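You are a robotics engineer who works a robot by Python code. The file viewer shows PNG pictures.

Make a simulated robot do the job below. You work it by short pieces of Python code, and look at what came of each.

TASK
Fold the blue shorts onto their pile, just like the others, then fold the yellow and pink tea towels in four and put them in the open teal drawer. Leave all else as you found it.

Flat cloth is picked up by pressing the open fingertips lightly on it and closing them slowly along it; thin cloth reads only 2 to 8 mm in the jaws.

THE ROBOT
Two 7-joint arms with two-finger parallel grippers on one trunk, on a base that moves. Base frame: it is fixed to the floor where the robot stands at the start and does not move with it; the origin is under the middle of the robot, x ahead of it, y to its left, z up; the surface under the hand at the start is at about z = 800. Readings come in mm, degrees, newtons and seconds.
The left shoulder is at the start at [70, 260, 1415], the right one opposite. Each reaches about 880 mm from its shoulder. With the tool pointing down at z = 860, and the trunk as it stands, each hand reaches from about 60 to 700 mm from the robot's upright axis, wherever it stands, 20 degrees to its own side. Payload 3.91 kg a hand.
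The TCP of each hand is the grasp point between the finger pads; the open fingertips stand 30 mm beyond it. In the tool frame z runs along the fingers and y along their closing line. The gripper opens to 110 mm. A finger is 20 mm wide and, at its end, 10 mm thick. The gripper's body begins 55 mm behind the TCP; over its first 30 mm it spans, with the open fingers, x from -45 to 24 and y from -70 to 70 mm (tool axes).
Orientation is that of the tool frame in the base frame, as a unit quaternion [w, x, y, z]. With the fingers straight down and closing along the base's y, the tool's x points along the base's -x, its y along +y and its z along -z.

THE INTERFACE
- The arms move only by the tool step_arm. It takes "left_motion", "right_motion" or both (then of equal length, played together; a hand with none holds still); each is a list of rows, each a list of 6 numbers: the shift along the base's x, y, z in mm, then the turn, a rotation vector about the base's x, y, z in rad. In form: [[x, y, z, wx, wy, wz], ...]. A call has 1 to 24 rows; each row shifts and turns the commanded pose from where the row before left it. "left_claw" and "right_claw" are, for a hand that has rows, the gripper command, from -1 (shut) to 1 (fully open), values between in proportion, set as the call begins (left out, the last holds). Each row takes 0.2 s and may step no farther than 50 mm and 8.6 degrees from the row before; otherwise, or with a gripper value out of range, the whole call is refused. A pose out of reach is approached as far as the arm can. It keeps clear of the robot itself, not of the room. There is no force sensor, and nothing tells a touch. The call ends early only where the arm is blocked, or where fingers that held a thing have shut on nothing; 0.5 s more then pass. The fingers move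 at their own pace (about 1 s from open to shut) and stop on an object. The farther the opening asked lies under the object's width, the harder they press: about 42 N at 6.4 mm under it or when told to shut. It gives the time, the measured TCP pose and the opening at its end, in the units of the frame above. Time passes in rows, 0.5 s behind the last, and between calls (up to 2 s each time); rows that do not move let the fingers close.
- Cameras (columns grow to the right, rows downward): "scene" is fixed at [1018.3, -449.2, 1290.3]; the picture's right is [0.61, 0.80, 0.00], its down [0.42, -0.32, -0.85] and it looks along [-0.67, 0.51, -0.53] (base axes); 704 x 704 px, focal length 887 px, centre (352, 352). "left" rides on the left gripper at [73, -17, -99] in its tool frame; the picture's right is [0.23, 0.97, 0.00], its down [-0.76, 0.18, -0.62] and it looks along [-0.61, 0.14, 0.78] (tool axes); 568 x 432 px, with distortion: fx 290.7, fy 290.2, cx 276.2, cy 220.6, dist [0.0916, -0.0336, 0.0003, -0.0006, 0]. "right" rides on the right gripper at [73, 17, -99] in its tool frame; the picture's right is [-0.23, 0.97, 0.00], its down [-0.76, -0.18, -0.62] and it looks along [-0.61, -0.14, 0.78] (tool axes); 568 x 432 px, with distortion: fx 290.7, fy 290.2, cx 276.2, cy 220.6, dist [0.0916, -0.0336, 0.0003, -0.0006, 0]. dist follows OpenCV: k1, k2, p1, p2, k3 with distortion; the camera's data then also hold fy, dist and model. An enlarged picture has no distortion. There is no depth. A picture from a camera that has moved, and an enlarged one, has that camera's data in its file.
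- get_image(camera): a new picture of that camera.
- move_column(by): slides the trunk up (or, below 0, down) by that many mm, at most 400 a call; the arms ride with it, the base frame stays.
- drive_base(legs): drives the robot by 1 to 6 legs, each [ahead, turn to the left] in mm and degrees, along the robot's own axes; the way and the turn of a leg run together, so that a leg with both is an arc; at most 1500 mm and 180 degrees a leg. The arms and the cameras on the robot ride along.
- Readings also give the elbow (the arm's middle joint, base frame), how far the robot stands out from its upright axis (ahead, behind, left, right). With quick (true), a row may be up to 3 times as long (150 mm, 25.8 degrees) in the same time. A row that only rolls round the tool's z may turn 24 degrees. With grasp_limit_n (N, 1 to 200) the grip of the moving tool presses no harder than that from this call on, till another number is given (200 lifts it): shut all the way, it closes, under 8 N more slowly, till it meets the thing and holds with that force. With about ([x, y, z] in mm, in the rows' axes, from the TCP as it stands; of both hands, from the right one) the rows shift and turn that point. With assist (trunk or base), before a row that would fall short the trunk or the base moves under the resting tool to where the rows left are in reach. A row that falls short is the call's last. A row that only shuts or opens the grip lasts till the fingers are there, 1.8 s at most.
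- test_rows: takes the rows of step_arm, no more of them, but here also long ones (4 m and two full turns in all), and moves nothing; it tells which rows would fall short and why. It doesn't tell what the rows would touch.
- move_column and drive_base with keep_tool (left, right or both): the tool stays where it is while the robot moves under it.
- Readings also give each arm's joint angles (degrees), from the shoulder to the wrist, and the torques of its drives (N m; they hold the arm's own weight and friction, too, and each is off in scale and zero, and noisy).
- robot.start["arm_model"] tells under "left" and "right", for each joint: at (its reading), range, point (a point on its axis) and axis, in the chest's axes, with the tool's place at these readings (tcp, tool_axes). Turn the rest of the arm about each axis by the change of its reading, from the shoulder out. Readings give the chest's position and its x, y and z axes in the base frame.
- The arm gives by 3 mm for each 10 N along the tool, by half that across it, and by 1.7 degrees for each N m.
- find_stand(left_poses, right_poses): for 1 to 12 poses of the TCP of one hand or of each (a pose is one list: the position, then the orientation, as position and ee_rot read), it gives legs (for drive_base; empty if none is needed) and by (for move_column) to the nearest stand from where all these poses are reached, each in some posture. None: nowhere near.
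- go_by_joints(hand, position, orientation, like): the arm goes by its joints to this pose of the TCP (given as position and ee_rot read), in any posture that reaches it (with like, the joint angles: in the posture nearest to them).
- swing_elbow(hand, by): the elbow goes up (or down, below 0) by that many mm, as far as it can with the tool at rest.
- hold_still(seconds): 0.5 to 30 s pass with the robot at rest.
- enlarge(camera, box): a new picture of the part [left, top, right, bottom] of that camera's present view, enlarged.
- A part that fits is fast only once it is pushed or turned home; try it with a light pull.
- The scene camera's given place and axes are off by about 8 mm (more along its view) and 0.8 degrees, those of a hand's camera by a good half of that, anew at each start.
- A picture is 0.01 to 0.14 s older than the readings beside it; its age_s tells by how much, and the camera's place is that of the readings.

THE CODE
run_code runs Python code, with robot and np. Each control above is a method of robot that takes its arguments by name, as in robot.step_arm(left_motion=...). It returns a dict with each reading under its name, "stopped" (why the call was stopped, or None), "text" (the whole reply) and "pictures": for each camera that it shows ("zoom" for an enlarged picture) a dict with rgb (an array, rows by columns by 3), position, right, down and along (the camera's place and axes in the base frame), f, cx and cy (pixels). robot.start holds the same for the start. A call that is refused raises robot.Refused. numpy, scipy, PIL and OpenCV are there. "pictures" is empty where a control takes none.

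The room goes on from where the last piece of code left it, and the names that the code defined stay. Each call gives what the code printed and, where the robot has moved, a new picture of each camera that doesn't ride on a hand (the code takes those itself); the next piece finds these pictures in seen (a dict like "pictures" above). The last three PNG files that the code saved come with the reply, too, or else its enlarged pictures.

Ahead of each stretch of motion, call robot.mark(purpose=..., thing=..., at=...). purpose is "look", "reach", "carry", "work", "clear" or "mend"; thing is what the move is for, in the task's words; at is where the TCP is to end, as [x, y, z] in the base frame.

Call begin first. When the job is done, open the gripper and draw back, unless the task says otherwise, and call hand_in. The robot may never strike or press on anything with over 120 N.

Request:
begin()

```text
The code runs in /workdir/runs/start0.
time: 0.0
left_position: [633.0, 130.9, 1008.2]
left_ee_rot: [0.0, 0.0, 1.0, 0.0]
left_opening: 109.9
left_joint angles: [40.0, -8.2, -11.1, 64.2, 3.6, -104.9, 10.2]
left_joint torques: [21.03, -5.08, 0.25, 6.66, -0.12, 0.24, 0.07]
left_elbow: [334.0, 200.0, 1149.0]
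right_position: [509.6, -304.6, 949.1]
right_ee_rot: [0.0, 0.0, 1.0, 0.0]
right_opening: 109.9
right_joint angles: [68.0, 38.0, -93.6, 85.4, -71.2, -15.7, 135.4]
right_joint torques: [18.21, 3.43, 4.62, 2.7, -0.28, -0.18, 0.05]
right_elbow: [363.0, -469.0, 1295.0]
trunk travel left (down, up): [-925.0, 15.0]
robot x, y, heading: [1.6, -0.3, -0.1]
stands out: [680.0, 280.0, 320.0, 540.0]
chest position: [0.3, -0.2, 1415.1]
chest axes: [[1.0, 0.0, -0.0002], [0.0, 1.0, 0.0001], [0.0002, -0.0001, 1.0]]
at 0 s; pictures: scene
```

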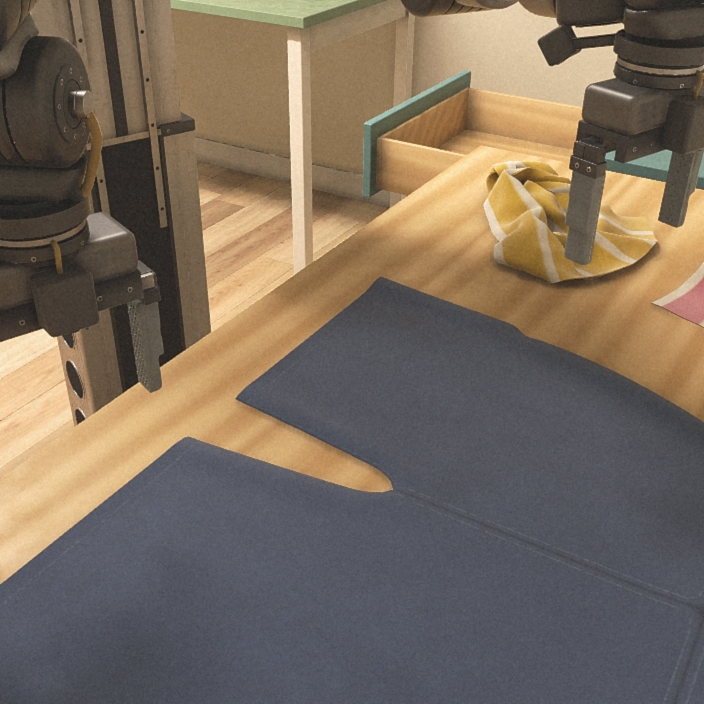

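```python
from PIL import Image
import json
print(robot.start.keys())
print(robot.start['arm_model'])
def save(p,name):
    Image.fromarray(p['rgb']).save(name)
P={}
for c in ['left','right','scene']:
    r=robot.get_image(camera=c)
    p=r['pictures'][c]
    P[c]=p
    print({k:v for k,v in p.items() if k!='rgb'})
    save(p,c+'0.png')
print(r['text'])
```

```text
dict_keys(['stopped', 'text', 'time', 'left_position', 'left_ee_rot', 'left_opening', 'left_joint angles', 'left_joint torques', 'left_elbow', 'right_position', 'right_ee_rot', 'right_opening', 'right_joint angles', 'right_joint torques', 'right_elbow', 'trunk travel left (down, up)', 'robot x, y, heading', 'stands out', 'chest position', 'chest axes', 'pictures', 'arm_model'])
{'left': {'at': [40.02, -8.24, -11.06, 64.22, 3.61, -104.93, 10.23], 'range': [[-66.0, 170.0], [-23.0, 147.0], [-147.0, 147.0], [2.0, 144.0], [-84.0, 84.0], [-115.0, 115.0], [-172.0, 172.0]], 'point': [[69.7, 188.0, 0.1], [69.7, 260.3, 0.1], [142.0, 244.1, -86.0], [333.3, 200.2, -266.5], [558.8, 144.7, -236.6], [632.5, 131.4, -216.6], [632.6, 131.3, -271.6]], 'axis': [[0.0, -1.0, 0.0001], [0.7657, 0.0001, 0.6432], [-0.6365, 0.1434, 0.7578], [-0.2373, -0.9713, -0.0156], [-0.254, 0.0466, 0.9661], [-0.1778, -0.9841, 0.0007], [-0.0004, 0.0008, 1.0]], 'slides': [False, False, False, False, False, False, False], 'tcp': [632.6, 131.2, -406.6], 'tool_axes': [[-1.0, 0.0002, -0.0004], [0.0002, 1.0, -0.0008], [0.0004, -0.0008, -1.0]]}, 'right': {'at': [68.0, 38.01, -93.61, 85.43, -71.16, -15.72, 135.36], 'range': [[-66.0, 170.0], [-23.0, 147.0], [-147.0, 147.0], [2.0, 144.0], [-84.0, 84.0], [-115.0, 115.0], [-172.0, 172.0]], 'point': [[69.7, -187.6, 0.1], [69.7, -260.0, 0.1], [152.7, -329.9, -33.4], [363.1, -468.6, -120.4], [524.2, -319.1, -201.0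], [509.3, -304.3, -275.7], [509.3, -304.4, -330.7]], 'axis': [[0.0, -1.0, 0.0001], [-0.3745, -0.0001, -0.9272], [0.7306, -0.6159, -0.2949], [0.4096, 0.0497, 0.9109], [0.6847, -0.6766, -0.271], [0.7028, 0.7114, -0.0003], [-0.0003, -0.0001, -1.0]], 'slides': [False, False, False, False, False, False, False], 'tcp': [509.2, -304.4, -465.7], 'tool_axes': [[-1.0, 0.0002, 0.0003], [0.0002, 1.0, -0.0001], [-0.0003, -0.0001, -1.0]]}}
{'position': array([ 560. ,  113.2, 1107.6]), 'right': array([-0.2277,  0.9737, -0.001 ]), 'down': array([0.7616, 0.1788, 0.6229]), 'along': array([ 0.6068,  0.1411, -0.7823]), 'f': 290.7, 'cx': 276.2, 'cy': 220.6, 'fy': 290.2, 'dist': array([ 0.0916, -0.0336,  0.0003, -0.0006,  0.    ]), 'model': 'radial', 'age_s': 0.036}
{'position': array([ 436.1, -288. , 1047.9]), 'right': array([ 2.270e-01,  9.739e-01, -6.000e-04]), 'down': array([ 0.7622, -0.1773,  0.6227]), 'along': array([ 0.6063, -0.1418, -0.7825]), 'f': 290.7, 'cx': 276.2, 'cy': 220.6, 'fy': 290.2, 'dist': array([ 0.0916, -0.0336,  0.0003, -0.0006,  0.    ]), 'model': 'radial', 'age_s': 0.03}
{'position': array([1018.3, -449.2, 1290.3]), 'right': array([0.6058, 0.7956, 0.    ]), 'down': array([ 0.4228, -0.322 , -0.8471]), 'along': array([-0.6739,  0.5132, -0.5315]), 'f': 886.8, 'cx': 352.0, 'cy': 352.0, 'age_s': 0.051}
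taken
at 0 s; pictures: left0.png, right0.png, scene0.png
```

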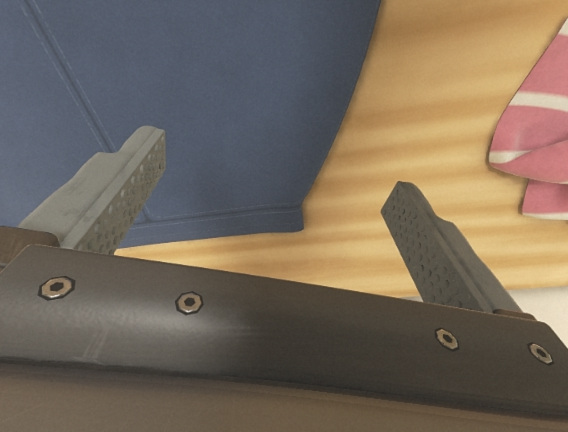

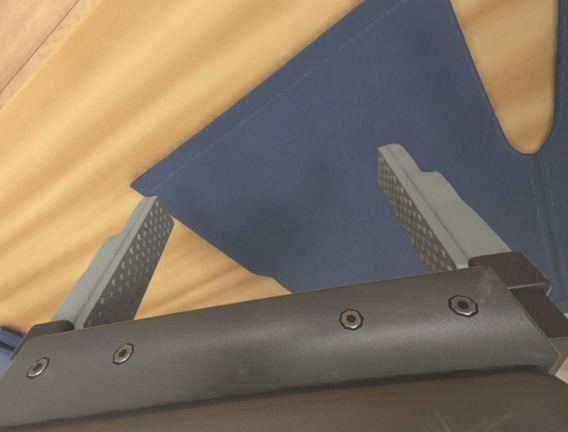

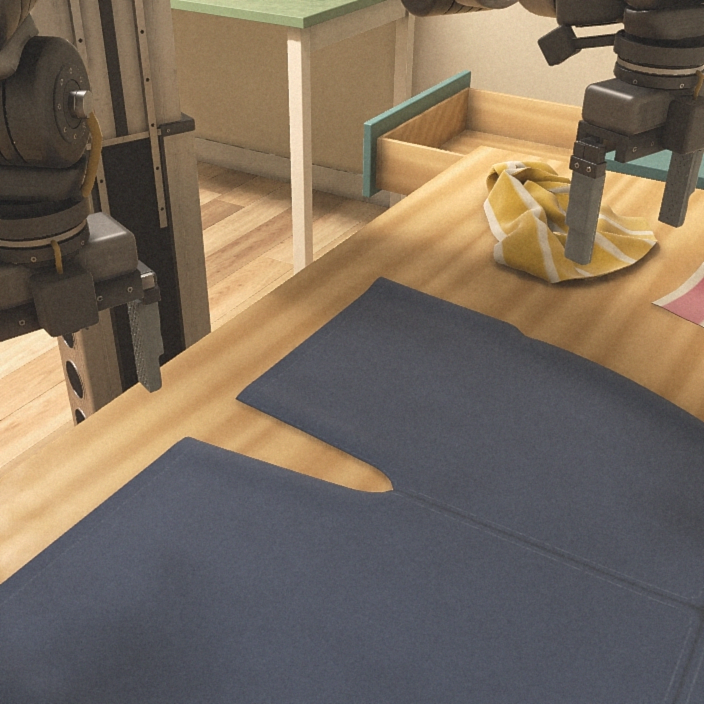

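```python
import cv2
from scipy.spatial.transform import Rotation as Rot
def proj(p,X):
    X=np.asarray(X,float); d=X-p['position']
    x=d@p['right']; y=d@p['down']; z=d@p['along']
    z=np.where(z<1,np.nan,z)
    a=x/z;b=y/z
    if 'dist' in p and p['dist'] is not None:
        k1,k2,p1,p2,k3=p['dist']; r2=a*a+b*b
        g=1+k1*r2+k2*r2*r2+k3*r2**3
        g=np.where(r2>2.2,np.nan,g)
        a,b=a*g+2*p1*a*b+p2*(r2+2*a*a), b*g+p1*(r2+2*b*b)+2*p2*a*b
    return np.stack([p['cx']+p['f']*a,p['cy']+p.get('fy',p['f'])*b],-1)
def ray(p,u,v):
    fy=p.get('fy',p['f'])
    if 'dist' in p and p['dist'] is not None:
        K=np.array([[p['f'],0,p['cx']],[0,fy,p['cy']],[0,0,1]])
        a,b=cv2.undistortPointsIter(np.array([[[u,v]]],float),K,np.array(p['dist'],float),None,None,(3,50,1e-9))[0,0]
    else:
        a=(u-p['cx'])/p['f'];b=(v-p['cy'])/fy
    d=p['along']+a*p['right']+b*p['down']
    return d/np.linalg.norm(d)
def bp(p,u,v,z=800):
    d=ray(p,u,v); t=(z-p['position'][2])/d[2]
    return p['position']+t*d
def tri(obs):
    A=np.zeros((3,3));b=np.zeros(3)
    for p,u,v in obs:
        d=ray(p,u,v);M=np.eye(3)-np.outer(d,d);A+=M;b+=M@p['position']
    X=np.linalg.solve(A,b)
    return X,[np.round(proj(p,X)-[u,v],1) for p,u,v in obs]
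def ortho(p,xr=(200,1100),yr=(-900,900),z=800,s=0.6,grid=100,raw=False):
    # picture: up = +x, left = +y
    xs=np.arange(xr[1],xr[0],-1/s); ys=np.arange(yr[1],yr[0],-1/s)
    Y,X=np.meshgrid(ys,xs)
    uv=proj(p,np.stack([X,Y,np.full_like(X,z)],-1))
    uv=np.nan_to_num(uv,nan=-10).astype(np.float32)
    im=cv2.remap(p['rgb'],uv[...,0],uv[...,1],cv2.INTER_CUBIC)
    if raw: return im
    return addgrid(im,xr,yr,s,grid)
def addgrid(im,xr,yr,s,grid):
    im=im.copy(); ov=im.copy()
    for x in range(int(np.ceil(xr[0]/grid))*grid,int(xr[1])+1,grid):
        r=int(round((xr[1]-x)*s)); cv2.line(ov,(0,r),(im.shape[1],r),(255,255,255),1)
    for y in range(int(np.ceil(yr[0]/grid))*grid,int(yr[1])+1,grid):
        c=int(round((yr[1]-y)*s)); cv2.line(ov,(c,0),(c,im.shape[0]),(255,255,255),1)
    im=cv2.addWeighted(im,0.7,ov,0.3,0)
    for x in range(int(np.ceil(xr[0]/grid))*grid,int(xr[1])+1,grid):
        r=int(round((xr[1]-x)*s)); cv2.putText(im,str(x),(2,r-2),0,0.4,(0,255,0),1)
    for y in range(int(np.ceil(yr[0]/grid))*grid,int(yr[1])+1,grid):
        c=int(round((yr[1]-y)*s)); cv2.putText(im,str(y),(c+2,12),0,0.4,(0,255,0),1)
    return im
def sv(im,name): Image.fromarray(im).save(name)
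for c in P: sv(ortho(P[c],xr=(0,1100)),'o_'+c+'.png')
```

```text
at 0 s; pictures: o_left.png, o_right.png, o_scene.png
```

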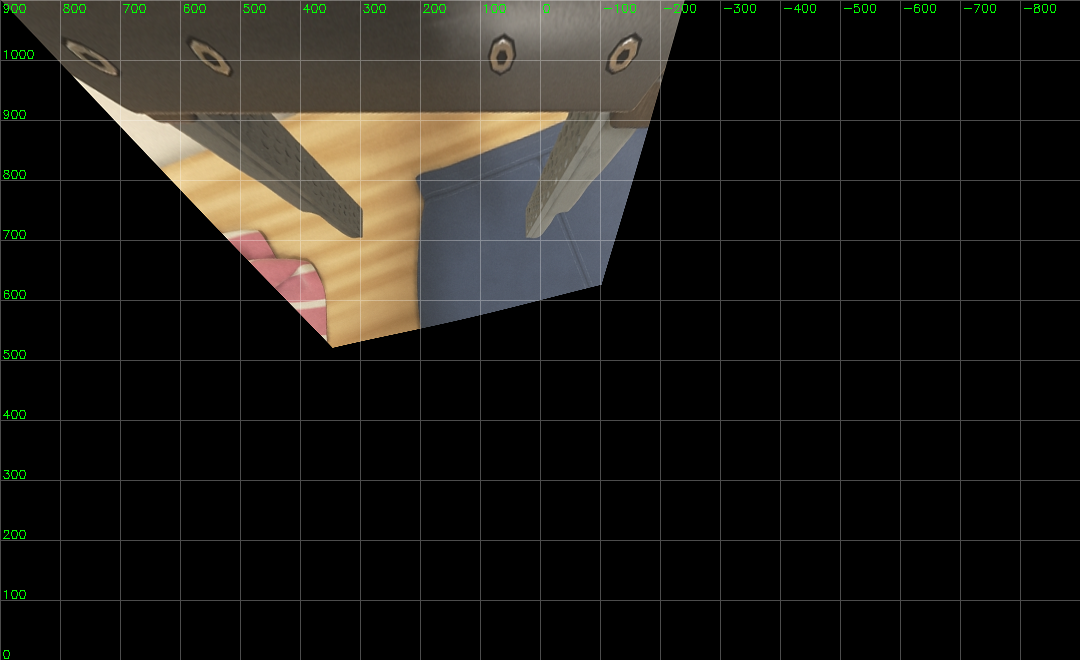

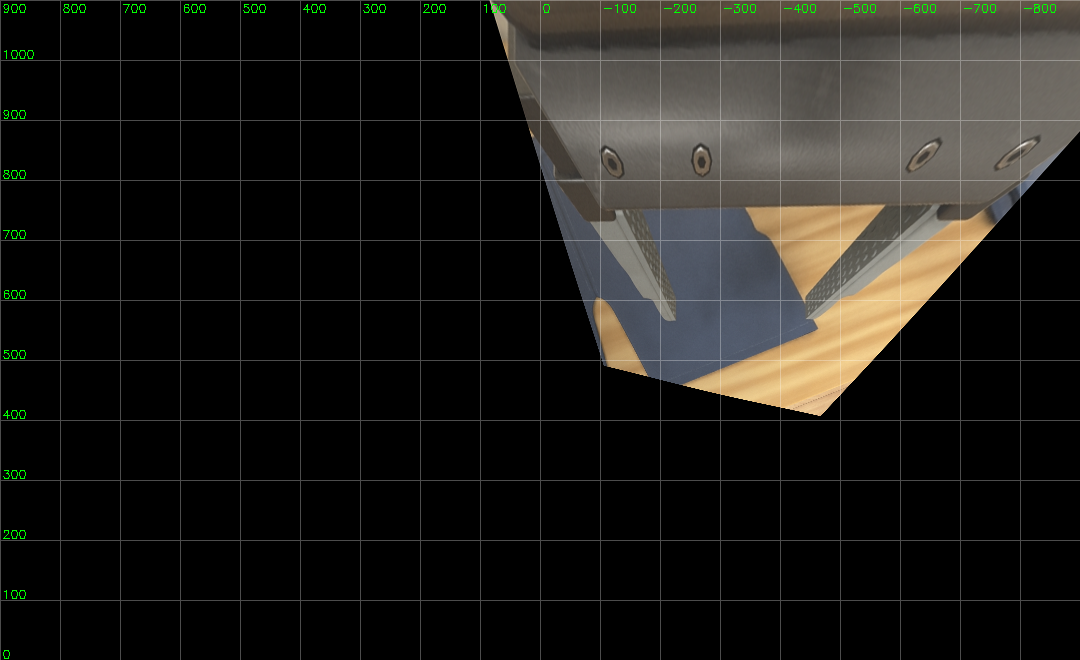

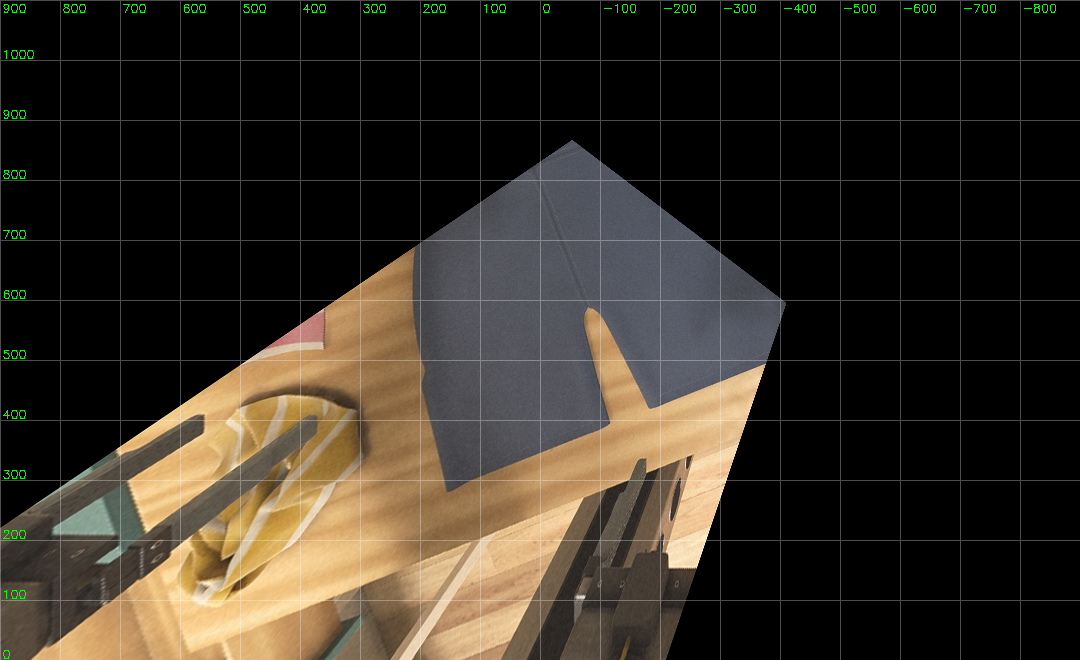

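```python
S={k:v for k,v in robot.start.items()}
def upd(r):
    for k,v in r.items():
        if k not in('pictures',): S[k]=v
    return r
def q2R(q): return Rot.from_quat([q[1],q[2],q[3],q[0]])
def R2q(R):
    q=R.as_quat(); return [float(q[3]),float(q[0]),float(q[1]),float(q[2])]
DOWN=q2R([0,0,1,0])
def ori(yaw=0,pitch=0,roll=0):
    # yaw about z; pitch>0: fingers point forward (+x of the yawed frame); roll>0: fingers point to the left
    return Rot.from_euler('z',yaw,degrees=True)*Rot.from_euler('x',roll,degrees=True)*Rot.from_euler('y',-pitch,degrees=True)*DOWN
def pose(h): return np.array(S[h+'_position'],float), q2R(S[h+'_ee_rot'])
CMD={h:pose(h) for h in('left','right')}
def rows_from(h,poses,start=None):
    p,R=start or CMD[h]; rows=[]
    for q,Q in poses:
        rows.append([float(a) for a in list(np.array(q)-p)+list((Q*R.inv()).as_rotvec())]); p,R=np.array(q,float),Q
    return rows
def test(**k):
    a={h+'_motion':rows_from(h,v) for h,v in k.items()}
    r=robot.test_rows(**a); print(r['text']); return r
test(right=[((480,-480,1200),ori(0,0))],left=[((330,330,1220),ori(25,0))])
test(right=[((520,-480,1230),ori(0,-10))],left=[((300,400,1220),ori(25,-15))])
```

```text
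left hand would fall short: row 1 (row 1: joint 6 at its end (1 is at the shoulder); short by 370.0 mm and 22.0 degrees; the last pose is in reach with the trunk moved by -100.0 mm; with assist the robot looks for a place from which the rows are in reach)
left hand would fall short: row 1 (row 1: joint 6 at its end (1 is at the shoulder); short by 430.0 mm and 26.0 degrees; another posture of the arm reaches the last pose; with assist the robot looks for a place from which the rows are in reach)
at 0 s; pictures: scene
```

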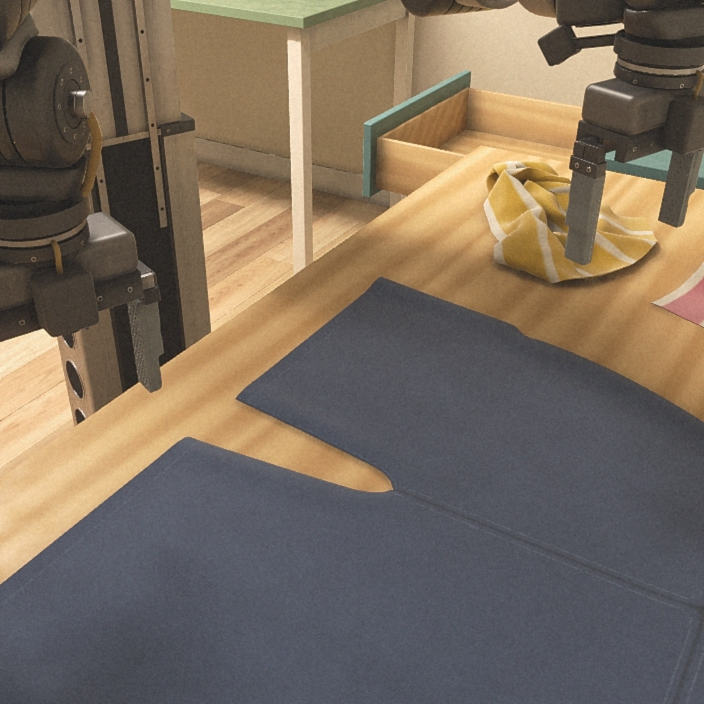

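```python
from scipy.optimize import least_squares
AM=robot.start['arm_model']
def chest():
    return np.array(S['chest position'],float), np.array(S['chest axes'],float).T
def fk(h,q,ch=None,full=False):
    m=AM[h]; R=np.eye(3); t=np.zeros(3); pts=[]
    for i in range(7):
        a=np.array(m['axis'][i]);a=a/np.linalg.norm(a);p=np.array(m['point'][i])
        pts.append(R@p+t)
        Ri=Rot.from_rotvec(a*np.radians(q[i]-m['at'][i])).as_matrix()
        t=R@(p-Ri@p)+t; R=R@Ri
    c,C=ch or chest()
    pos=c+C@(R@np.array(m['tcp'])+t); Rt=C@R@np.array(m['tool_axes']).T
    if full: return pos,Rot.from_matrix(Rt),[c+C@x for x in pts]
    return pos,Rot.from_matrix(Rt)
def ik(h,pos,R,q0,ch=None,w=0.01):
    rg=np.array(AM[h]['range']); q0=np.clip(np.array(q0,float),rg[:,0]+1,rg[:,1]-1)
    def f(q):
        p,Q=fk(h,q,ch)
        return np.r_[p-pos,200*(Q*R.inv()).as_rotvec(),w*(q-q0)]
    s=least_squares(f,q0,bounds=(rg[:,0],rg[:,1]))
    return s.x,np.linalg.norm(s.fun[:6])
for h in AM: print(fk(h,S[h+'_joint angles'],full=True))
qr=np.array(S['right_joint angles'])
mir=qr*np.array([1,1,1,1,1,1,1])
print(fk('left',mir)[0],R2q(fk('left',mir)[1]))
for pos,o in [((330,330,1200),ori(25,0)),((330,330,1150),ori(25,0)),((400,330,1150),ori(40,10)),((450,300,1100),ori(45,10))]:
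    for q0 in [S['left_joint angles'],mir]:
        q,e=ik('left',np.array(pos),o,q0); print(pos,np.round(q),round(e,1),np.round(fk('left',q,full=True)[2][3]))
```

```text
(array([ 632.75663925,  131.38454111, 1008.01295979]), Rotation.from_matrix(array([[-9.99999523e-01,  9.66963326e-04,  1.34831137e-04],
                            [ 9.67005460e-04,  9.99999484e-01,  3.12782236e-04],
                            [-1.34528619e-04,  3.12912470e-04, -9.99999942e-01]])), [array([  70.00002,  187.79999, 1415.20486]), array([  70.00002252,  260.09999   , 1415.21209   ]), array([ 142.25998397,  243.98709574, 1329.06214375]), array([ 333.47534615,  200.2665474 , 1148.42894534]), array([ 558.99467702,  144.71509695, 1178.08666556]), array([ 632.7070136 ,  131.37308241, 1198.01308929]), array([ 632.79242008,  131.33426871, 1143.0129861 ])])
(array([ 509.37408041, -304.64149937,  949.27508498]), Rotation.from_matrix(array([[-9.99998830e-01,  1.07558244e-03, -1.08733668e-03],
                            [ 1.07585924e-03,  9.99999389e-01, -2.54006987e-04],
                            [ 1.08706281e-03, -2.55176511e-04, -9.99999377e-01]])), [array([  70.00002, -187.80001, 1415.1673 ]), array([  70.00002, -260.20001, 1415.16006]), array([ 153.00462922, -330.08103681, 1381.6318994 ]), array([ 363.41188243, -468.73233425, 1294.5718108 ]), array([ 524.56131726, -319.28508563, 1213.97280239]), array([ 509.62367742, -304.51228152, 1139.27493446]), array([ 509.58035767, -304.62075648, 1084.2749662 ])])
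[509.17383983 304.60017339 949.34446066] [-0.0005381472882249695, -0.0005178914055411436, 0.9999997083284252, 0.0001597781365271775]
(330, 330, 1200) [  44.   58.  -88.  144.   84. -115.   27.] 137.1 [ 229.  563. 1251.]
(330, 330, 1200) [ 139.   61. -147.  139.  -58.   11.  172.] 64.1 [ 220.  583. 1546.]
(330, 330, 1150) [  38.   57.  -86.  144.   84. -115.   27.] 99.9 [ 216.  560. 1233.]
(330, 330, 1150) [ 128.   61. -147.  139.  -53.   -1.  172.] 57.0 [ 241.  585. 1514.]
(400, 330, 1150) [  59.   55. -104.  144.   84. -115.   50.] 63.4 [ 271.  555. 1285.]
(400, 330, 1150) [ 75.  66. -74. 125. -84.  -5. 172.] 87.8 [ 246.  594. 1377.]
(450, 300, 1100) [   8.    7.   -1.  128.    0. -115.   45.] 57.2 [ 151.  307. 1047.]
(450, 300, 1100) [ 65.  55. -69. 112. -84. -14. 172.] 87.2 [ 295.  552. 1324.]
at 0 s; pictures: none, as the robot has not moved
```

```python
from scipy.spatial.transform import Slerp
from scipy.interpolate import CubicSpline, PchipInterpolator
def sync():
    for h in CMD: CMD[h]=pose(h)
def path(h,wps,n=None,v=40,w=7.0,start=None,ease=True):
    """poses along a smooth path through the waypoints [(pos,R)]"""
    p0,R0=start or CMD[h]
    pts=[np.array(p0,float)]+[np.array(a[0],float) for a in wps]
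    Rs=[R0]+[a[1] for a in wps]
    seg=[max(np.linalg.norm(pts[i+1]-pts[i])/v,np.degrees((Rs[i+1]*Rs[i].inv()).magnitude())/w,1e-3) for i in range(len(wps))]
    t=np.r_[0,np.cumsum(seg)]
    f=PchipInterpolator(t,np.array(pts)); sl=Slerp(t,Rot.concatenate(Rs))
    def make(n):
        s=np.arange(1,n+1)/n
        if ease and n>2: s=0.6*s+0.4*(0.5-0.5*np.cos(np.pi*s))
        tt=np.clip(s*t[-1],0,t[-1])
        return [(f(a),sl(a)) for a in tt]
    if n: return make(n)
    n=max(1,int(np.ceil(t[-1])))
    while True:
        ps=make(n); rw=np.array(rows_from(h,ps,(p0,R0)))
        if np.linalg.norm(rw[:,:3],axis=1).max()<=min(49,v*1.25) and np.degrees(np.linalg.norm(rw[:,3:],axis=1).max())<=8.5: return ps
        n+=1
def play(ps,claw={},dry=False,**kw):
    n=max(len(v) for v in ps.values())
    rows={h:rows_from(h,v)+[[0.0]*6]*(n-len(v)) for h,v in ps.items()}
    if dry:
        idx=np.unique(np.round(np.linspace(0,n-1,min(n,24))).astype(int))
        a={h+'_motion':rows_from(h,[v[min(i,len(v)-1)] for i in idx]) for h,v in ps.items()}
        r=robot.test_rows(**a); print('TEST',n,r['text']); return r
    k=int(np.ceil(n/24)); 
    for idx in np.array_split(np.arange(n),k):
        a={h+'_motion':[rows[h][i] for i in idx] for h in rows}
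        for h in claw: a[h+'_claw']=claw[h]
        r=upd(robot.step_arm(**a,**kw))
        for h in ps: CMD[h]=ps[h][min(idx[-1],len(ps[h])-1)]
        if r['stopped']:
            print('STOPPED',r['stopped']); print(r['text']); sync(); break
    return r
def go(claw={},dry=False,v=40,w=7.0,n=None,kw={},**k):
    if n is None: n=max(len(path(h,k[h],v=v,w=w)) for h in k)
    return play({h:path(h,k[h],n=n,v=v,w=w) for h in k},claw,dry,**kw)
def st():
    for h in('left','right'):
        print(h,np.round(S[h+'_position'],1),'open',S[h+'_opening'],'q',np.round(S[h+'_joint angles']),'elbow',S[h+'_elbow'],'err',np.round(pose(h)[0]-CMD[h][0],1))
    print('t',S['time'],'base',S['robot x, y, heading'],'chest',S['chest position'])
PICS=[]
def pic(c,name=None):
    p=robot.get_image(camera=c)['pictures'][c]; PICS.append(p)
    if name: save(p,name)
    return p
robot.mark(purpose='look',thing='pile of folded shorts',at=[590,-600,1120])
r=go(right=[((590,-600,1120),ori(-15,0))],dry=True)
if 'short' not in r['text']:
    go(right=[((590,-600,1120),ori(-15,0))]); st()
    pr=pic('right','r1.png'); sv(ortho(pr,xr=(200,1300),yr=(-1400,200)),'o1.png')
```

```text
TEST 9 every row is in reach
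left [ 633.1  131.  1007.9] open 109.9 q [  40.   -8.  -11.   64.    4. -105.   10.] elbow [334.0, 200.0, 1149.0] err [ 0.1  0.1 -0.3]
right [ 589.8 -599.9 1120.8] open 109.9 q [  94.   40. -124.   31.  -75.   28.   99.] elbow [376.0, -485.0, 1418.0] err [-0.2  0.1  0.8]
t 2.4 base [1.6, -0.3, -0.1] chest [0.3, -0.0, 1414.9]
at 2 s; pictures: scene, r1.png, o1.png
```

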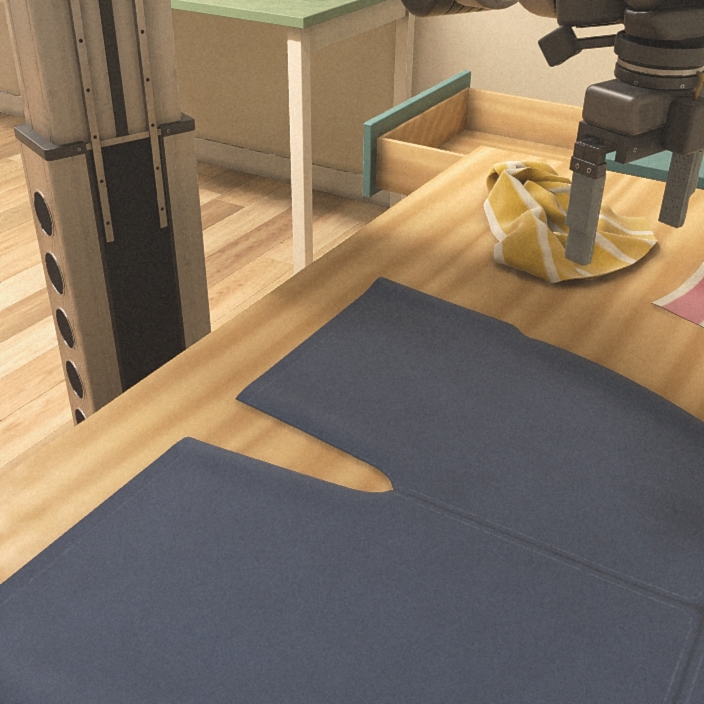

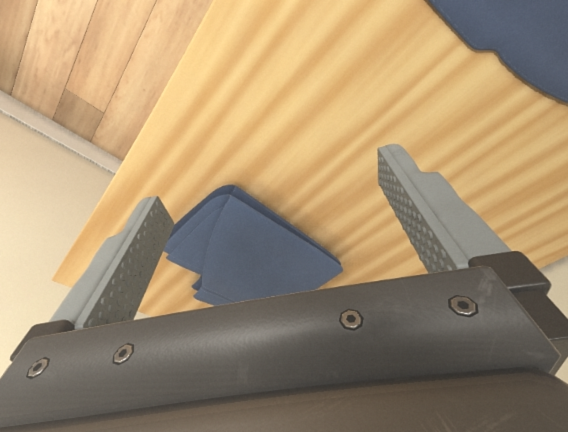

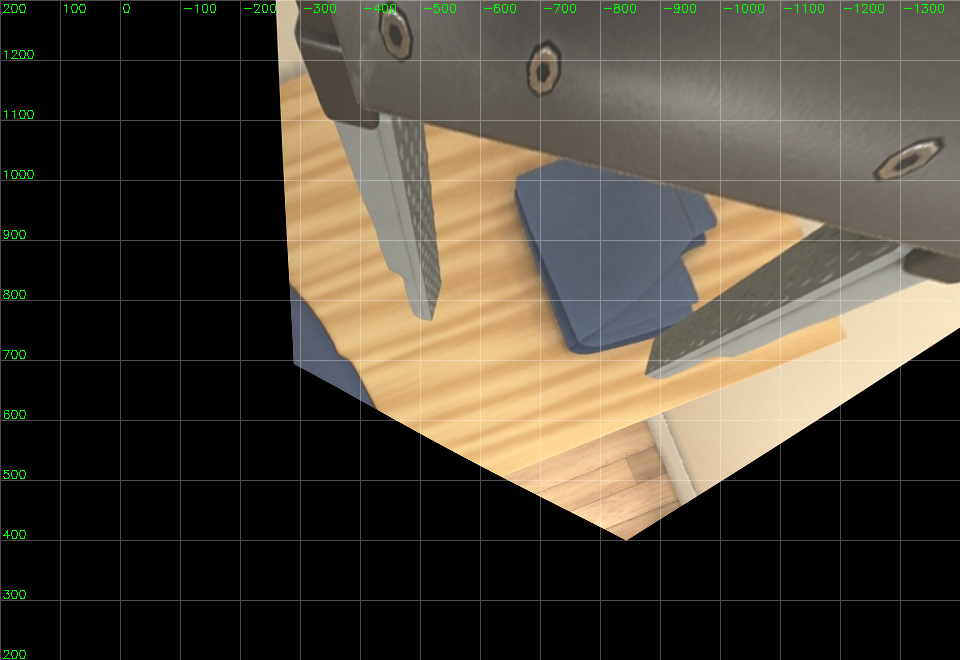

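```python
def zoom(c,box,name=None):
    p=robot.enlarge(camera=c,box=box)['pictures']['zoom']; PICS.append(p)
    if name: save(p,name)
    return p
z1=zoom('right',[155,150,355,340],'z1.png')
z2=zoom('right',[155,215,245,310],'z2.png')
z3=zoom('right',[190,170,280,250],'z3.png')
print(z1['rgb'].shape)
```

```text
(434, 568, 3)
at 2 s; pictures: z1.png, z2.png, z3.png
```

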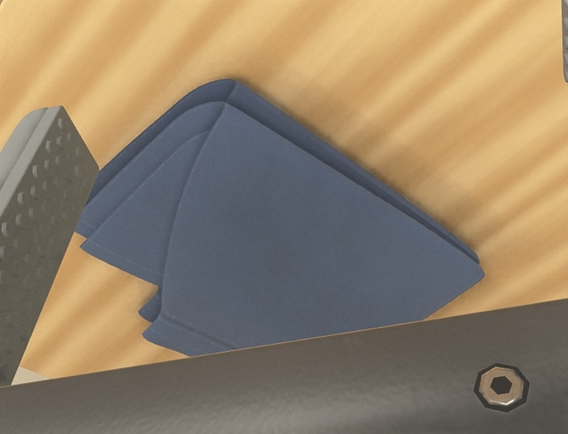

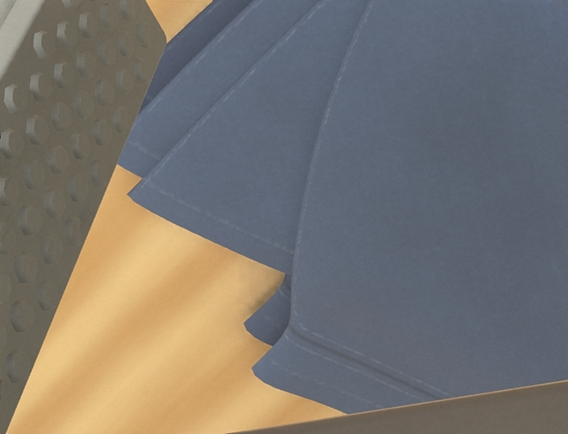

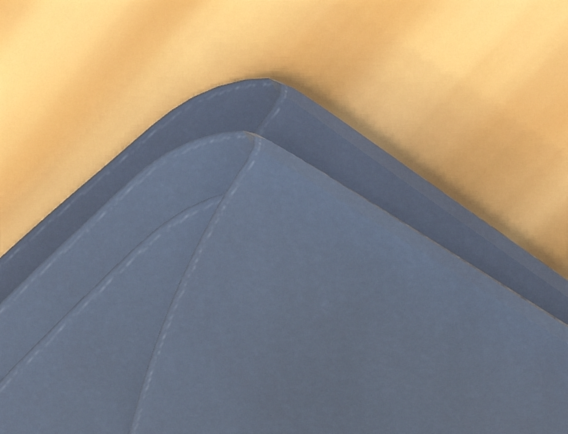

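```python
ps=P['scene']
e=[bp(ps,0,468),bp(ps,300,271),bp(ps,480,147),bp(pr,212,1),bp(pr,51,282),bp(P['right'],0,110),bp(P['right'],78,1)]
print(np.round(e))
E=np.array(e)[:,:2]; c=E.mean(0); d=np.linalg.svd(E-c)[2][0]; 
TH=np.degrees(np.arctan2(-d[0]*np.sign(d[1]),abs(d[1]))); print(TH)
U=np.array([np.cos(np.radians(TH)),np.sin(np.radians(TH)),0]); V=np.array([-U[1],U[0],0]); Z=np.array([0,0,1.])
def T(u,v,z=800): return u*U+v*V+z*Z
def uv(X): X=np.asarray(X,float); return np.stack([X@U,X@V,X@Z],-1)
print(np.round(uv(e)))
def orthoT(p,ur=(200,1100),vr=(-900,900),z=800,s=0.6,grid=100,raw=False):
    us=np.arange(ur[1],ur[0],-1/s); vs=np.arange(vr[1],vr[0],-1/s)
    Vv,Uu=np.meshgrid(vs,us)
    X=Uu[...,None]*U+Vv[...,None]*V+z*Z
    q=np.nan_to_num(proj(p,X),nan=-10).astype(np.float32)
    im=cv2.remap(p['rgb'],q[...,0],q[...,1],cv2.INTER_CUBIC)
    return im if raw else addgrid(im,ur,vr,s,grid)
def bt(p,a,b,z=800): return np.round(uv(bp(p,a,b,z)),1)
sv(orthoT(z1,(300,800),(-1350,-850),z=830,s=1.6,grid=50),'o1.png')
sv(orthoT(ps,(150,950),(-700,700),z=802,s=0.8,grid=100),'o2.png')
z4=zoom('scene',[150,250,450,550],'z4.png')
```

```text
[[  363.  -331.   800.]
 [  211.    86.   800.]
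 [   19.   577.   800.]
 [  507.  -636.   800.]
 [  742. -1216.   800.]
 [  467.  -523.   800.]
 [  419.  -418.   800.]]
22.05427317277613
[[ 2.120e+02 -4.430e+02  8.000e+02]
 [ 2.280e+02  1.000e+00  8.000e+02]
 [ 2.340e+02  5.280e+02  8.000e+02]
 [ 2.310e+02 -7.800e+02  8.000e+02]
 [ 2.310e+02 -1.406e+03  8.000e+02]
 [ 2.370e+02 -6.600e+02  8.000e+02]
 [ 2.310e+02 -5.440e+02  8.000e+02]]
at 2 s; pictures: o1.png, o2.png, z4.png
```

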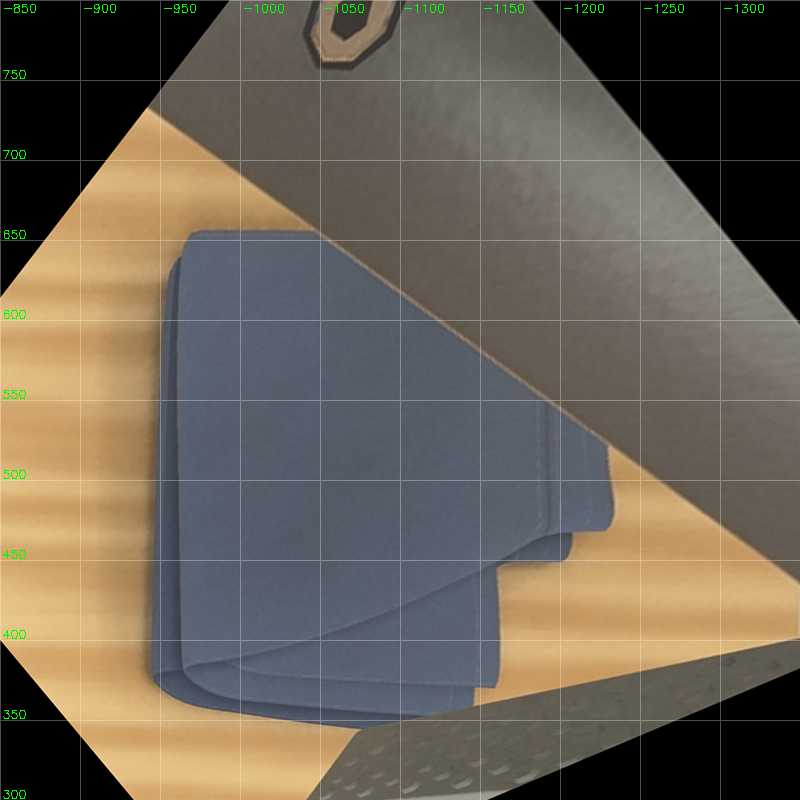

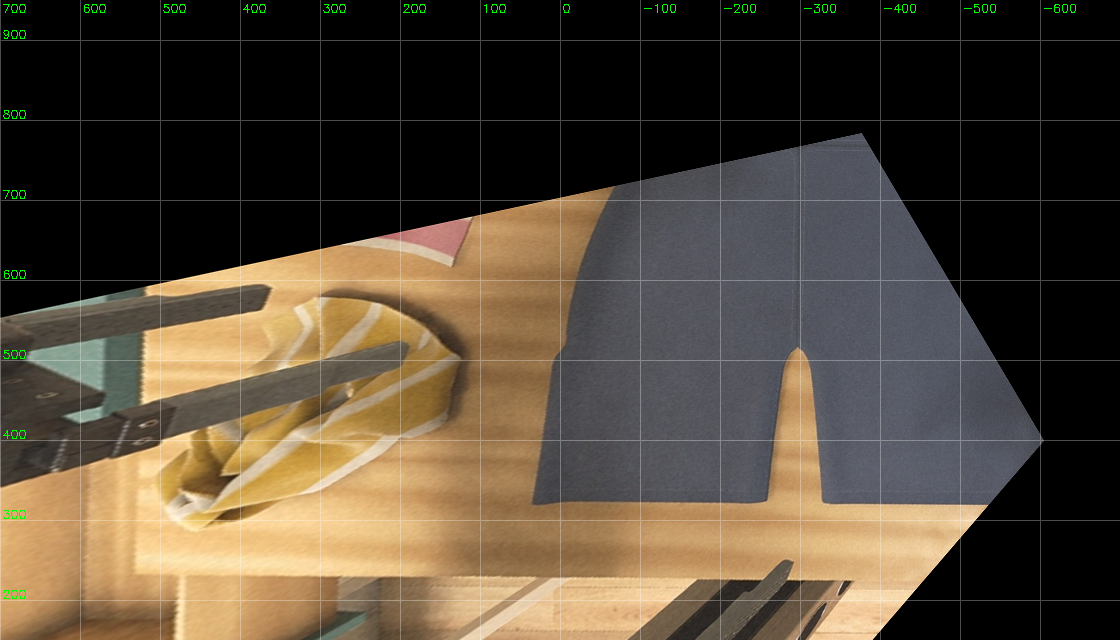

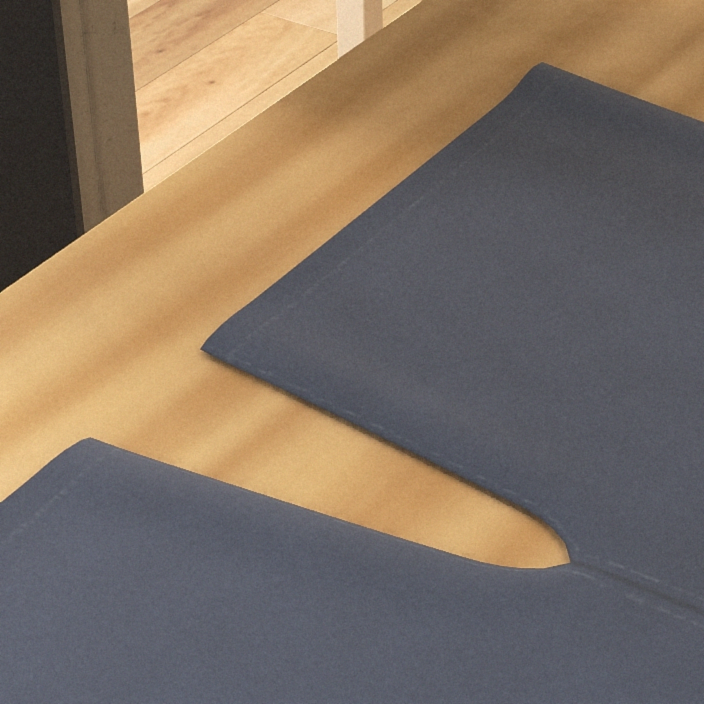

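```python
ps1=seen['scene'] if 'scene' in seen else pic('scene')
def bpy(p,u,v,y):
    d=ray(p,u,v); return p['position']+(y-p['position'][1])/d[1]*d
print('col centre',bpy(ps1,122,137,0),bpy(ps1,155,350,0))
xf=bpy(ps1,122,137,0)[0]
def bpx(p,u,v,x):
    d=ray(p,u,v); return p['position']+(x-p['position'][0])/d[0]*d
print(bpx(ps1,48,155,xf),bpx(ps1,194,122,xf))
for n,(p,a,b) in dict(LHo=(ps,380,278),LHi=(ps,236,399),RHi=(ps,188,437),cr=(ps,392,490),RHo=(P['right'],131,186),WL=(P['left'],303,230),WLb=(P['left'],302,205),Wc=(P['left'],152,222),crR=(P['right'],535,154),notchR=(P['right'],258,275),notchR2=(pr,493,51)).items(): print(n,bt(p,a,b,803))
z5=zoom('scene',[0,0,300,430],'z5.png')
z6=zoom('scene',[350,40,704,330],'z6.png')
```

```text
col centre [-7.11181745e+01  5.68434189e-14  9.09714234e+02] [-60.02483199   0.         584.77958334]
[ -71.11817454 -100.76856508  906.88638519] [-71.11817454 106.77223163 909.27927073]
LHo [323.2  29.3 803. ]
LHi [ 327.  -259.5  803. ]
RHi [ 325.8 -329.   803. ]
cr [ 517.3 -298.7  803. ]
RHo [ 339.7 -632.9  803. ]
WL [ 823.1 -109.3  803. ]
WLb [ 780.9 -106.5  803. ]
Wc [ 778.2 -306.   803. ]
crR [ 524.5 -315.2  803. ]
notchR [ 513.8 -612.4  803. ]
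notchR2 [ 519.7 -604.4  803. ]
at 2 s; pictures: z5.png, z6.png
```

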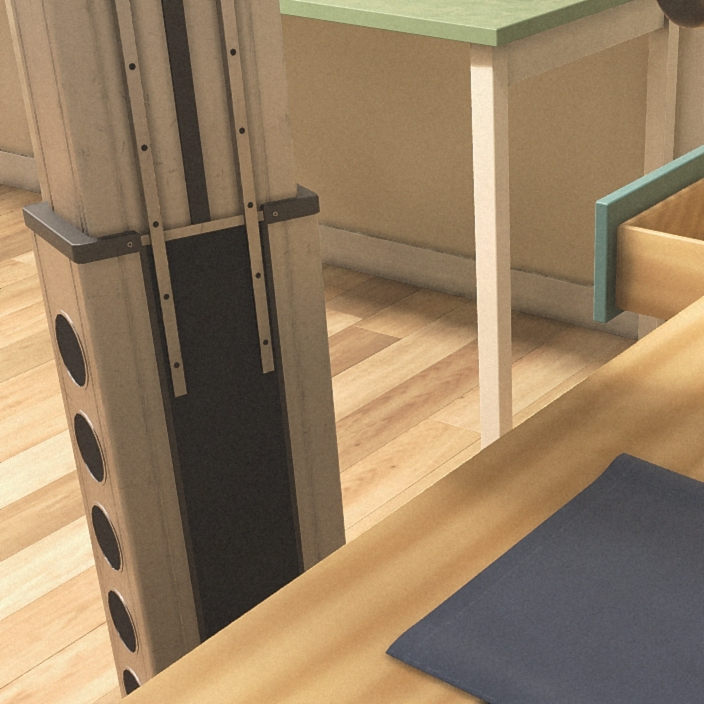

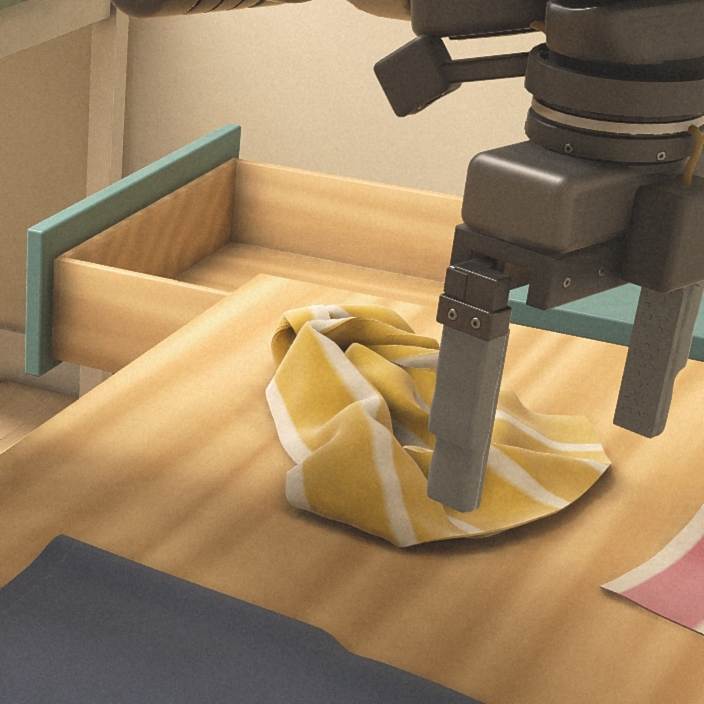

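```python
def oT(yaw=0,pitch=0,roll=0): return ori(TH+yaw,pitch,roll)
def base():
    b=S['robot x, y, heading']; return np.array([b[0],b[1],0.]),b[2]
def baseT():
    p,h=base(); q=uv(p); return np.round([q[0],q[1],h-TH],1)
def virt(pos,R,b,cz=1415):
    """the pose that stands to the robot now as (pos,R) would to a robot at b=(u,v,heading), chest height cz"""
    p,h=base(); Rr=Rot.from_euler('z',h-(b[2]+TH),degrees=True)
    return p+Rr.apply(np.array(pos)-T(b[0],b[1],0))+Z*(S['chest position'][2]-cz), Rr*R
def chestAt(b,cz): return T(b[0],b[1],cz),Rot.from_euler('z',b[2]+TH,degrees=True).as_matrix()
def vtest(b,cz,**k):
    a={h+'_motion':rows_from(h,[virt(p,R,b,cz) for p,R in v]) for h,v in k.items()}
    r=robot.test_rows(**a); print(b,cz,'->',r['text']); return r
# wall
print('wall',bt(pr,0,115,0),bt(pr,110,172,0), 'table right end',bt(pr,51,282),bt(pr,90,297))
for b,cz in [((130,-540,45),1215),((130,-540,35),1215),((130,-540,40),1265),((150,-520,40),1265)]:
    vtest(b,cz,left=[(T(360,10,950),oT()),(T(355,10,830),oT()),(T(355,-200,1020),oT())],right=[(T(740,-150,950),oT(0,20)),(T(795,-115,828),oT(0,20)),(T(795,-240,950),oT(0,20))])
for b,cz in [((130,-540,0),1215),((130,-540,-8),1215),((130,-540,0),1265),((100,-560,0),1215),((150,-520,0),1265)]:
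    vtest(b,cz,left=[(T(355,-200,1020),oT()),(T(355,-450,980),oT()),(T(355,-630,845),oT())],right=[(T(795,-400,950),oT(0,20)),(T(795,-450,900),oT(0,20)),(T(795,-500,845),oT(0,20))])
```

```text
wall [ -286.9 -1753.3     0. ] [  127.3 -1734.2     0. ] table right end [  231.  -1405.9   800. ] [  309.7 -1409.3   800. ]
(130, -540, 45) 1215 -> left hand would fall short: row 1, 2, 3 (row 1: the arm would meet the robot's body; short by 160.0 mm and 38.0 degrees; another posture of the arm reaches the last pose; with assist the robot looks for a place from which the rows are in reach)
right hand would fall short: row 2, 3 (row 2: joint 3, 4, 7 at its end (1 is at the shoulder); short by 82.0 mm and 0.0 degrees; another posture of the arm reaches the last pose; with assist the robot looks for a place from which the rows are in reach)
(130, -540, 35) 1215 -> left hand would fall short: row 1, 2, 3 (row 1: the arm would meet the robot's body; short by 232.0 mm and 30.0 degrees; another posture of the arm reaches the last pose; with assist the robot looks for a place from which the rows are in reach)
right hand would fall short: row 1, 2, 3 (row 1: joint 2, 3, 7 at its end (1 is at the shoulder); short by 31.0 mm and 1.0 degrees; another posture of the arm reaches the last pose; with assist the robot looks for a place from which the rows are in reach)
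(130, -540, 40) 1265 -> left hand would fall short: row 1, 2, 3 (row 1: the arm would meet the robot's body; short by 161.0 mm and 33.0 degrees; another posture of the arm reaches the last pose; with assist the robot looks for a place from which the rows are in reach)
right hand would fall short: row 1, 2, 3 (row 1: joint 7 at its end (1 is at the shoulder); short by 5.0 mm and 0.0 degrees; another posture of the arm reaches the last pose; with assist the robot looks for a place from which the rows are in reach)
(150, -520, 40) 1265 -> left hand would fall short: row 1, 2, 3 (row 1: the arm would meet the robot's body; short by 171.0 mm and 32.0 degrees; another posture of the arm reaches the last pose; with assist the robot looks for a place from which the rows are in reach)
right hand would fall short: row 2 (row 2: the arm is stretched; short by 32.0 mm and 0.0 degrees; another posture of the arm reaches the last pose; with assist the robot looks for a place from which the rows are in reach)
(130, -540, 0) 1215 -> left hand would fall short: row 1, 2, 3 (row 1: the arm would meet the robot's body; short by 455.0 mm and 0.0 degrees; the last pose is in reach with the trunk moved by -450.0 mm; with assist the robot looks for a place from which the rows are in reach)
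right hand would fall short: row 1, 2, 3 (row 1: the arm would meet the other arm; short by 85.0 mm and 3.0 degrees; another posture of the arm reaches the last pose; with assist the robot looks for a place from which the rows are in reach)
(130, -540, -8) 1215 -> left hand would fall short: row 1, 2, 3 (row 1: the arm would meet the robot's body; short by 511.0 mm and 7.0 degrees; another posture of the arm reaches the last pose; with assist the robot looks for a place from which the rows are in reach)
right hand would fall short: row 1, 2, 3 (row 1: the arm would meet the other arm; short by 191.0 mm and 7.0 degrees; no clear posture reaches the last pose from here; it does with the base 100.0 mm ahead and 0.0 to the left and the trunk moved by -300.0; with assist the robot looks for a place from which the rows are in reach)
(130, -540, 0) 1265 -> left hand would fall short: row 1, 2, 3 (row 1: the arm would meet the robot's body; short by 440.0 mm and 0.0 degrees; the last pose is in reach with the trunk moved by -500.0 mm; with assist the robot looks for a place from which the rows are in reach)
right hand would fall short: row 1, 2, 3 (row 1: the arm would meet the other arm; short by 88.0 mm and 3.0 degrees; another posture of the arm reaches the last pose; with assist the robot looks for a place from which the rows are in reach)
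(100, -560, 0) 1215 -> left hand would fall short: row 1, 2, 3 (row 1: the arm would meet the robot's body; short by 445.0 mm and 0.0 degrees; another posture of the arm reaches the last pose; with assist the robot looks for a place from which the rows are in reach)
right hand would fall short: row 1, 2, 3 (row 1: joint 2 at its end (1 is at the shoulder); short by 106.0 mm and 3.0 degrees; the last pose is in reach with the trunk moved by -150.0 mm; with assist the robot looks for a place from which the rows are in reach)
(150, -520, 0) 1265 -> left hand would fall short: row 1, 2, 3 (row 1: the arm would meet the robot's body; short by 448.0 mm and 0.0 degrees; the last pose is in reach with the trunk moved by -500.0 mm; with assist the robot looks for a place from which the rows are in reach)
right hand would fall short: row 1, 2 (row 1: the arm would meet the other arm; short by 75.0 mm and 3.0 degrees; another posture of the arm reaches the last pose; with assist the robot looks for a place from which the rows are in reach)
at 2 s; pictures: scene
```

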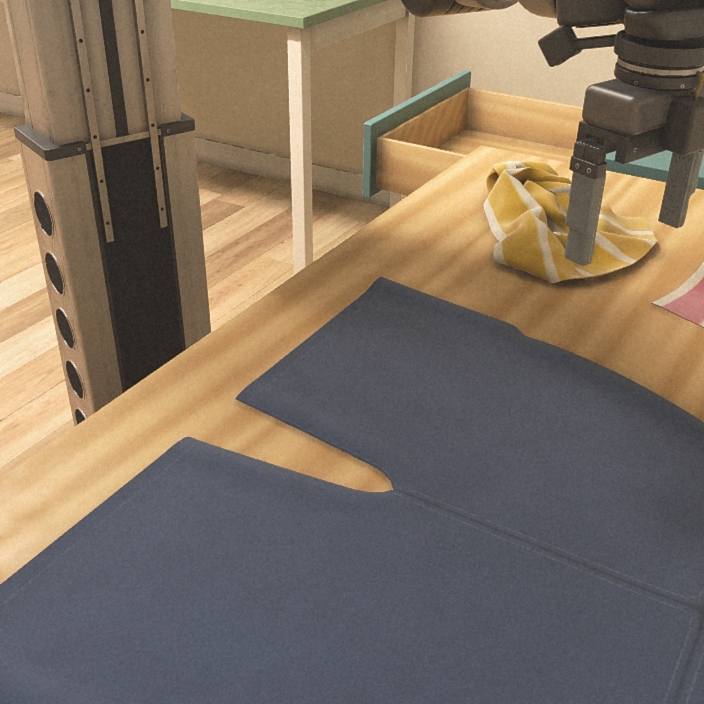

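```python
import re
def rtest(pts,cz=1415,left=((700,350,1000),None)):
    dz=1415-cz
    R=[(np.array(p,float)+Z*dz,o) for p,o in pts]
    a={'right_motion':rows_from('right',R)}
    a['left_motion']=rows_from('left',[(np.array([600,420,1000.]),ori())]*len(R))
    return robot.test_rows(**a)['text']
for cz in (1415,1300,1215):
  for x,y in [(225,0),(225,80),(225,160),(280,80),(280,160),(350,200)]:
    t=rtest([((480,-300,900),ori()),((x,-200,900),ori()),((x,y,845),ori())],cz)
    print(cz,x,y,t[:210])
```

```text
1415 225 0 left hand would fall short: row 1, 2, 3 (row 1: the arm would meet the robot's body; short by 108.0 mm and 0.0 degrees; another posture of the arm reaches the last pose; with assist the robot looks for a place 
1415 225 80 left hand would fall short: row 1, 2, 3 (row 1: the arm would meet the robot's body; short by 108.0 mm and 0.0 degrees; another posture of the arm reaches the last pose; with assist the robot looks for a place 
1415 225 160 left hand would fall short: row 1, 2, 3 (row 1: the arm would meet the robot's body; short by 108.0 mm and 0.0 degrees; another posture of the arm reaches the last pose; with assist the robot looks for a place 
1415 280 80 left hand would fall short: row 1, 2, 3 (row 1: the arm would meet the robot's body; short by 108.0 mm and 0.0 degrees; another posture of the arm reaches the last pose; with assist the robot looks for a place 
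1415 280 160 left hand would fall short: row 1, 2, 3 (row 1: the arm would meet the robot's body; short by 108.0 mm and 0.0 degrees; another posture of the arm reaches the last pose; with assist the robot looks for a place 
1415 350 200 left hand would fall short: row 1, 2, 3 (row 1: the arm would meet the robot's body; short by 108.0 mm and 0.0 degrees; another posture of the arm reaches the last pose; with assist the robot looks for a place 
1300 225 0 left hand would fall short: row 1, 2, 3 (row 1: the arm would meet the robot's body; short by 104.0 mm and 0.0 degrees; another posture of the arm reaches the last pose; with assist the robot looks for a place 
1300 225 80 left hand would fall short: row 1, 2, 3 (row 1: the arm would meet the robot's body; short by 104.0 mm and 0.0 degrees; another posture of the arm reaches the last pose; with assist the robot looks for a place 
1300 225 160 left hand would fall short: row 1, 2, 3 (row 1: the arm would meet the robot's body; short by 104.0 mm and 0.0 degrees; another posture of the arm reaches the last pose; with assist the robot looks for a place 
1300 280 80 left hand would fall short: row 1, 2, 3 (row 1: the arm would meet the robot's body; short by 104.0 mm and 0.0 degrees; another posture of the arm reaches the last pose; with assist the robot looks for a place 
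1300 280 160 left hand would fall short: row 1, 2, 3 (row 1: the arm would meet the robot's body; short by 104.0 mm and 0.0 degrees; another posture of the arm reaches the last pose; with assist the robot looks for a place 
1300 350 200 left hand would fall short: row 1, 2, 3 (row 1: the arm would meet the robot's body; short by 104.0 mm and 0.0 degrees; another posture of the arm reaches the last pose; with assist the robot looks for a place 
1215 225 0 left hand would fall short: row 1, 2, 3 (row 1: the arm would meet the robot's body; short by 104.0 mm and 0.0 degrees; another posture of the arm reaches the last pose; with assist the robot looks for a place 
1215 225 80 left hand would fall short: row 1, 2, 3 (row 1: the arm would meet the robot's body; short by 104.0 mm and 0.0 degrees; another posture of the arm reaches the last pose; with assist the robot looks for a place 
1215 225 160 left hand would fall short: row 1, 2, 3 (row 1: the arm would meet the robot's body; short by 104.0 mm and 0.0 degrees; another posture of the arm reaches the last pose; with assist the robot looks for a place 
1215 280 80 left hand would fall short: row 1, 2, 3 (row 1: the arm would meet the robot's body; short by 104.0 mm and 0.0 degrees; another posture of the arm reaches the last pose; with assist the robot looks for a place 
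1215 280 160 left hand would fall short: row 1, 2, 3 (row 1: the arm would meet the robot's body; short by 104.0 mm and 0.0 degrees; another posture of the arm reaches the last pose; with assist the robot looks for a place 
1215 350 200 left hand would fall short: row 1, 2, 3 (row 1: the arm would meet the robot's body; short by 104.0 mm and 0.0 degrees; another posture of the arm reaches the last pose; with assist the robot looks for a place
at 2 s; pictures: scene
```

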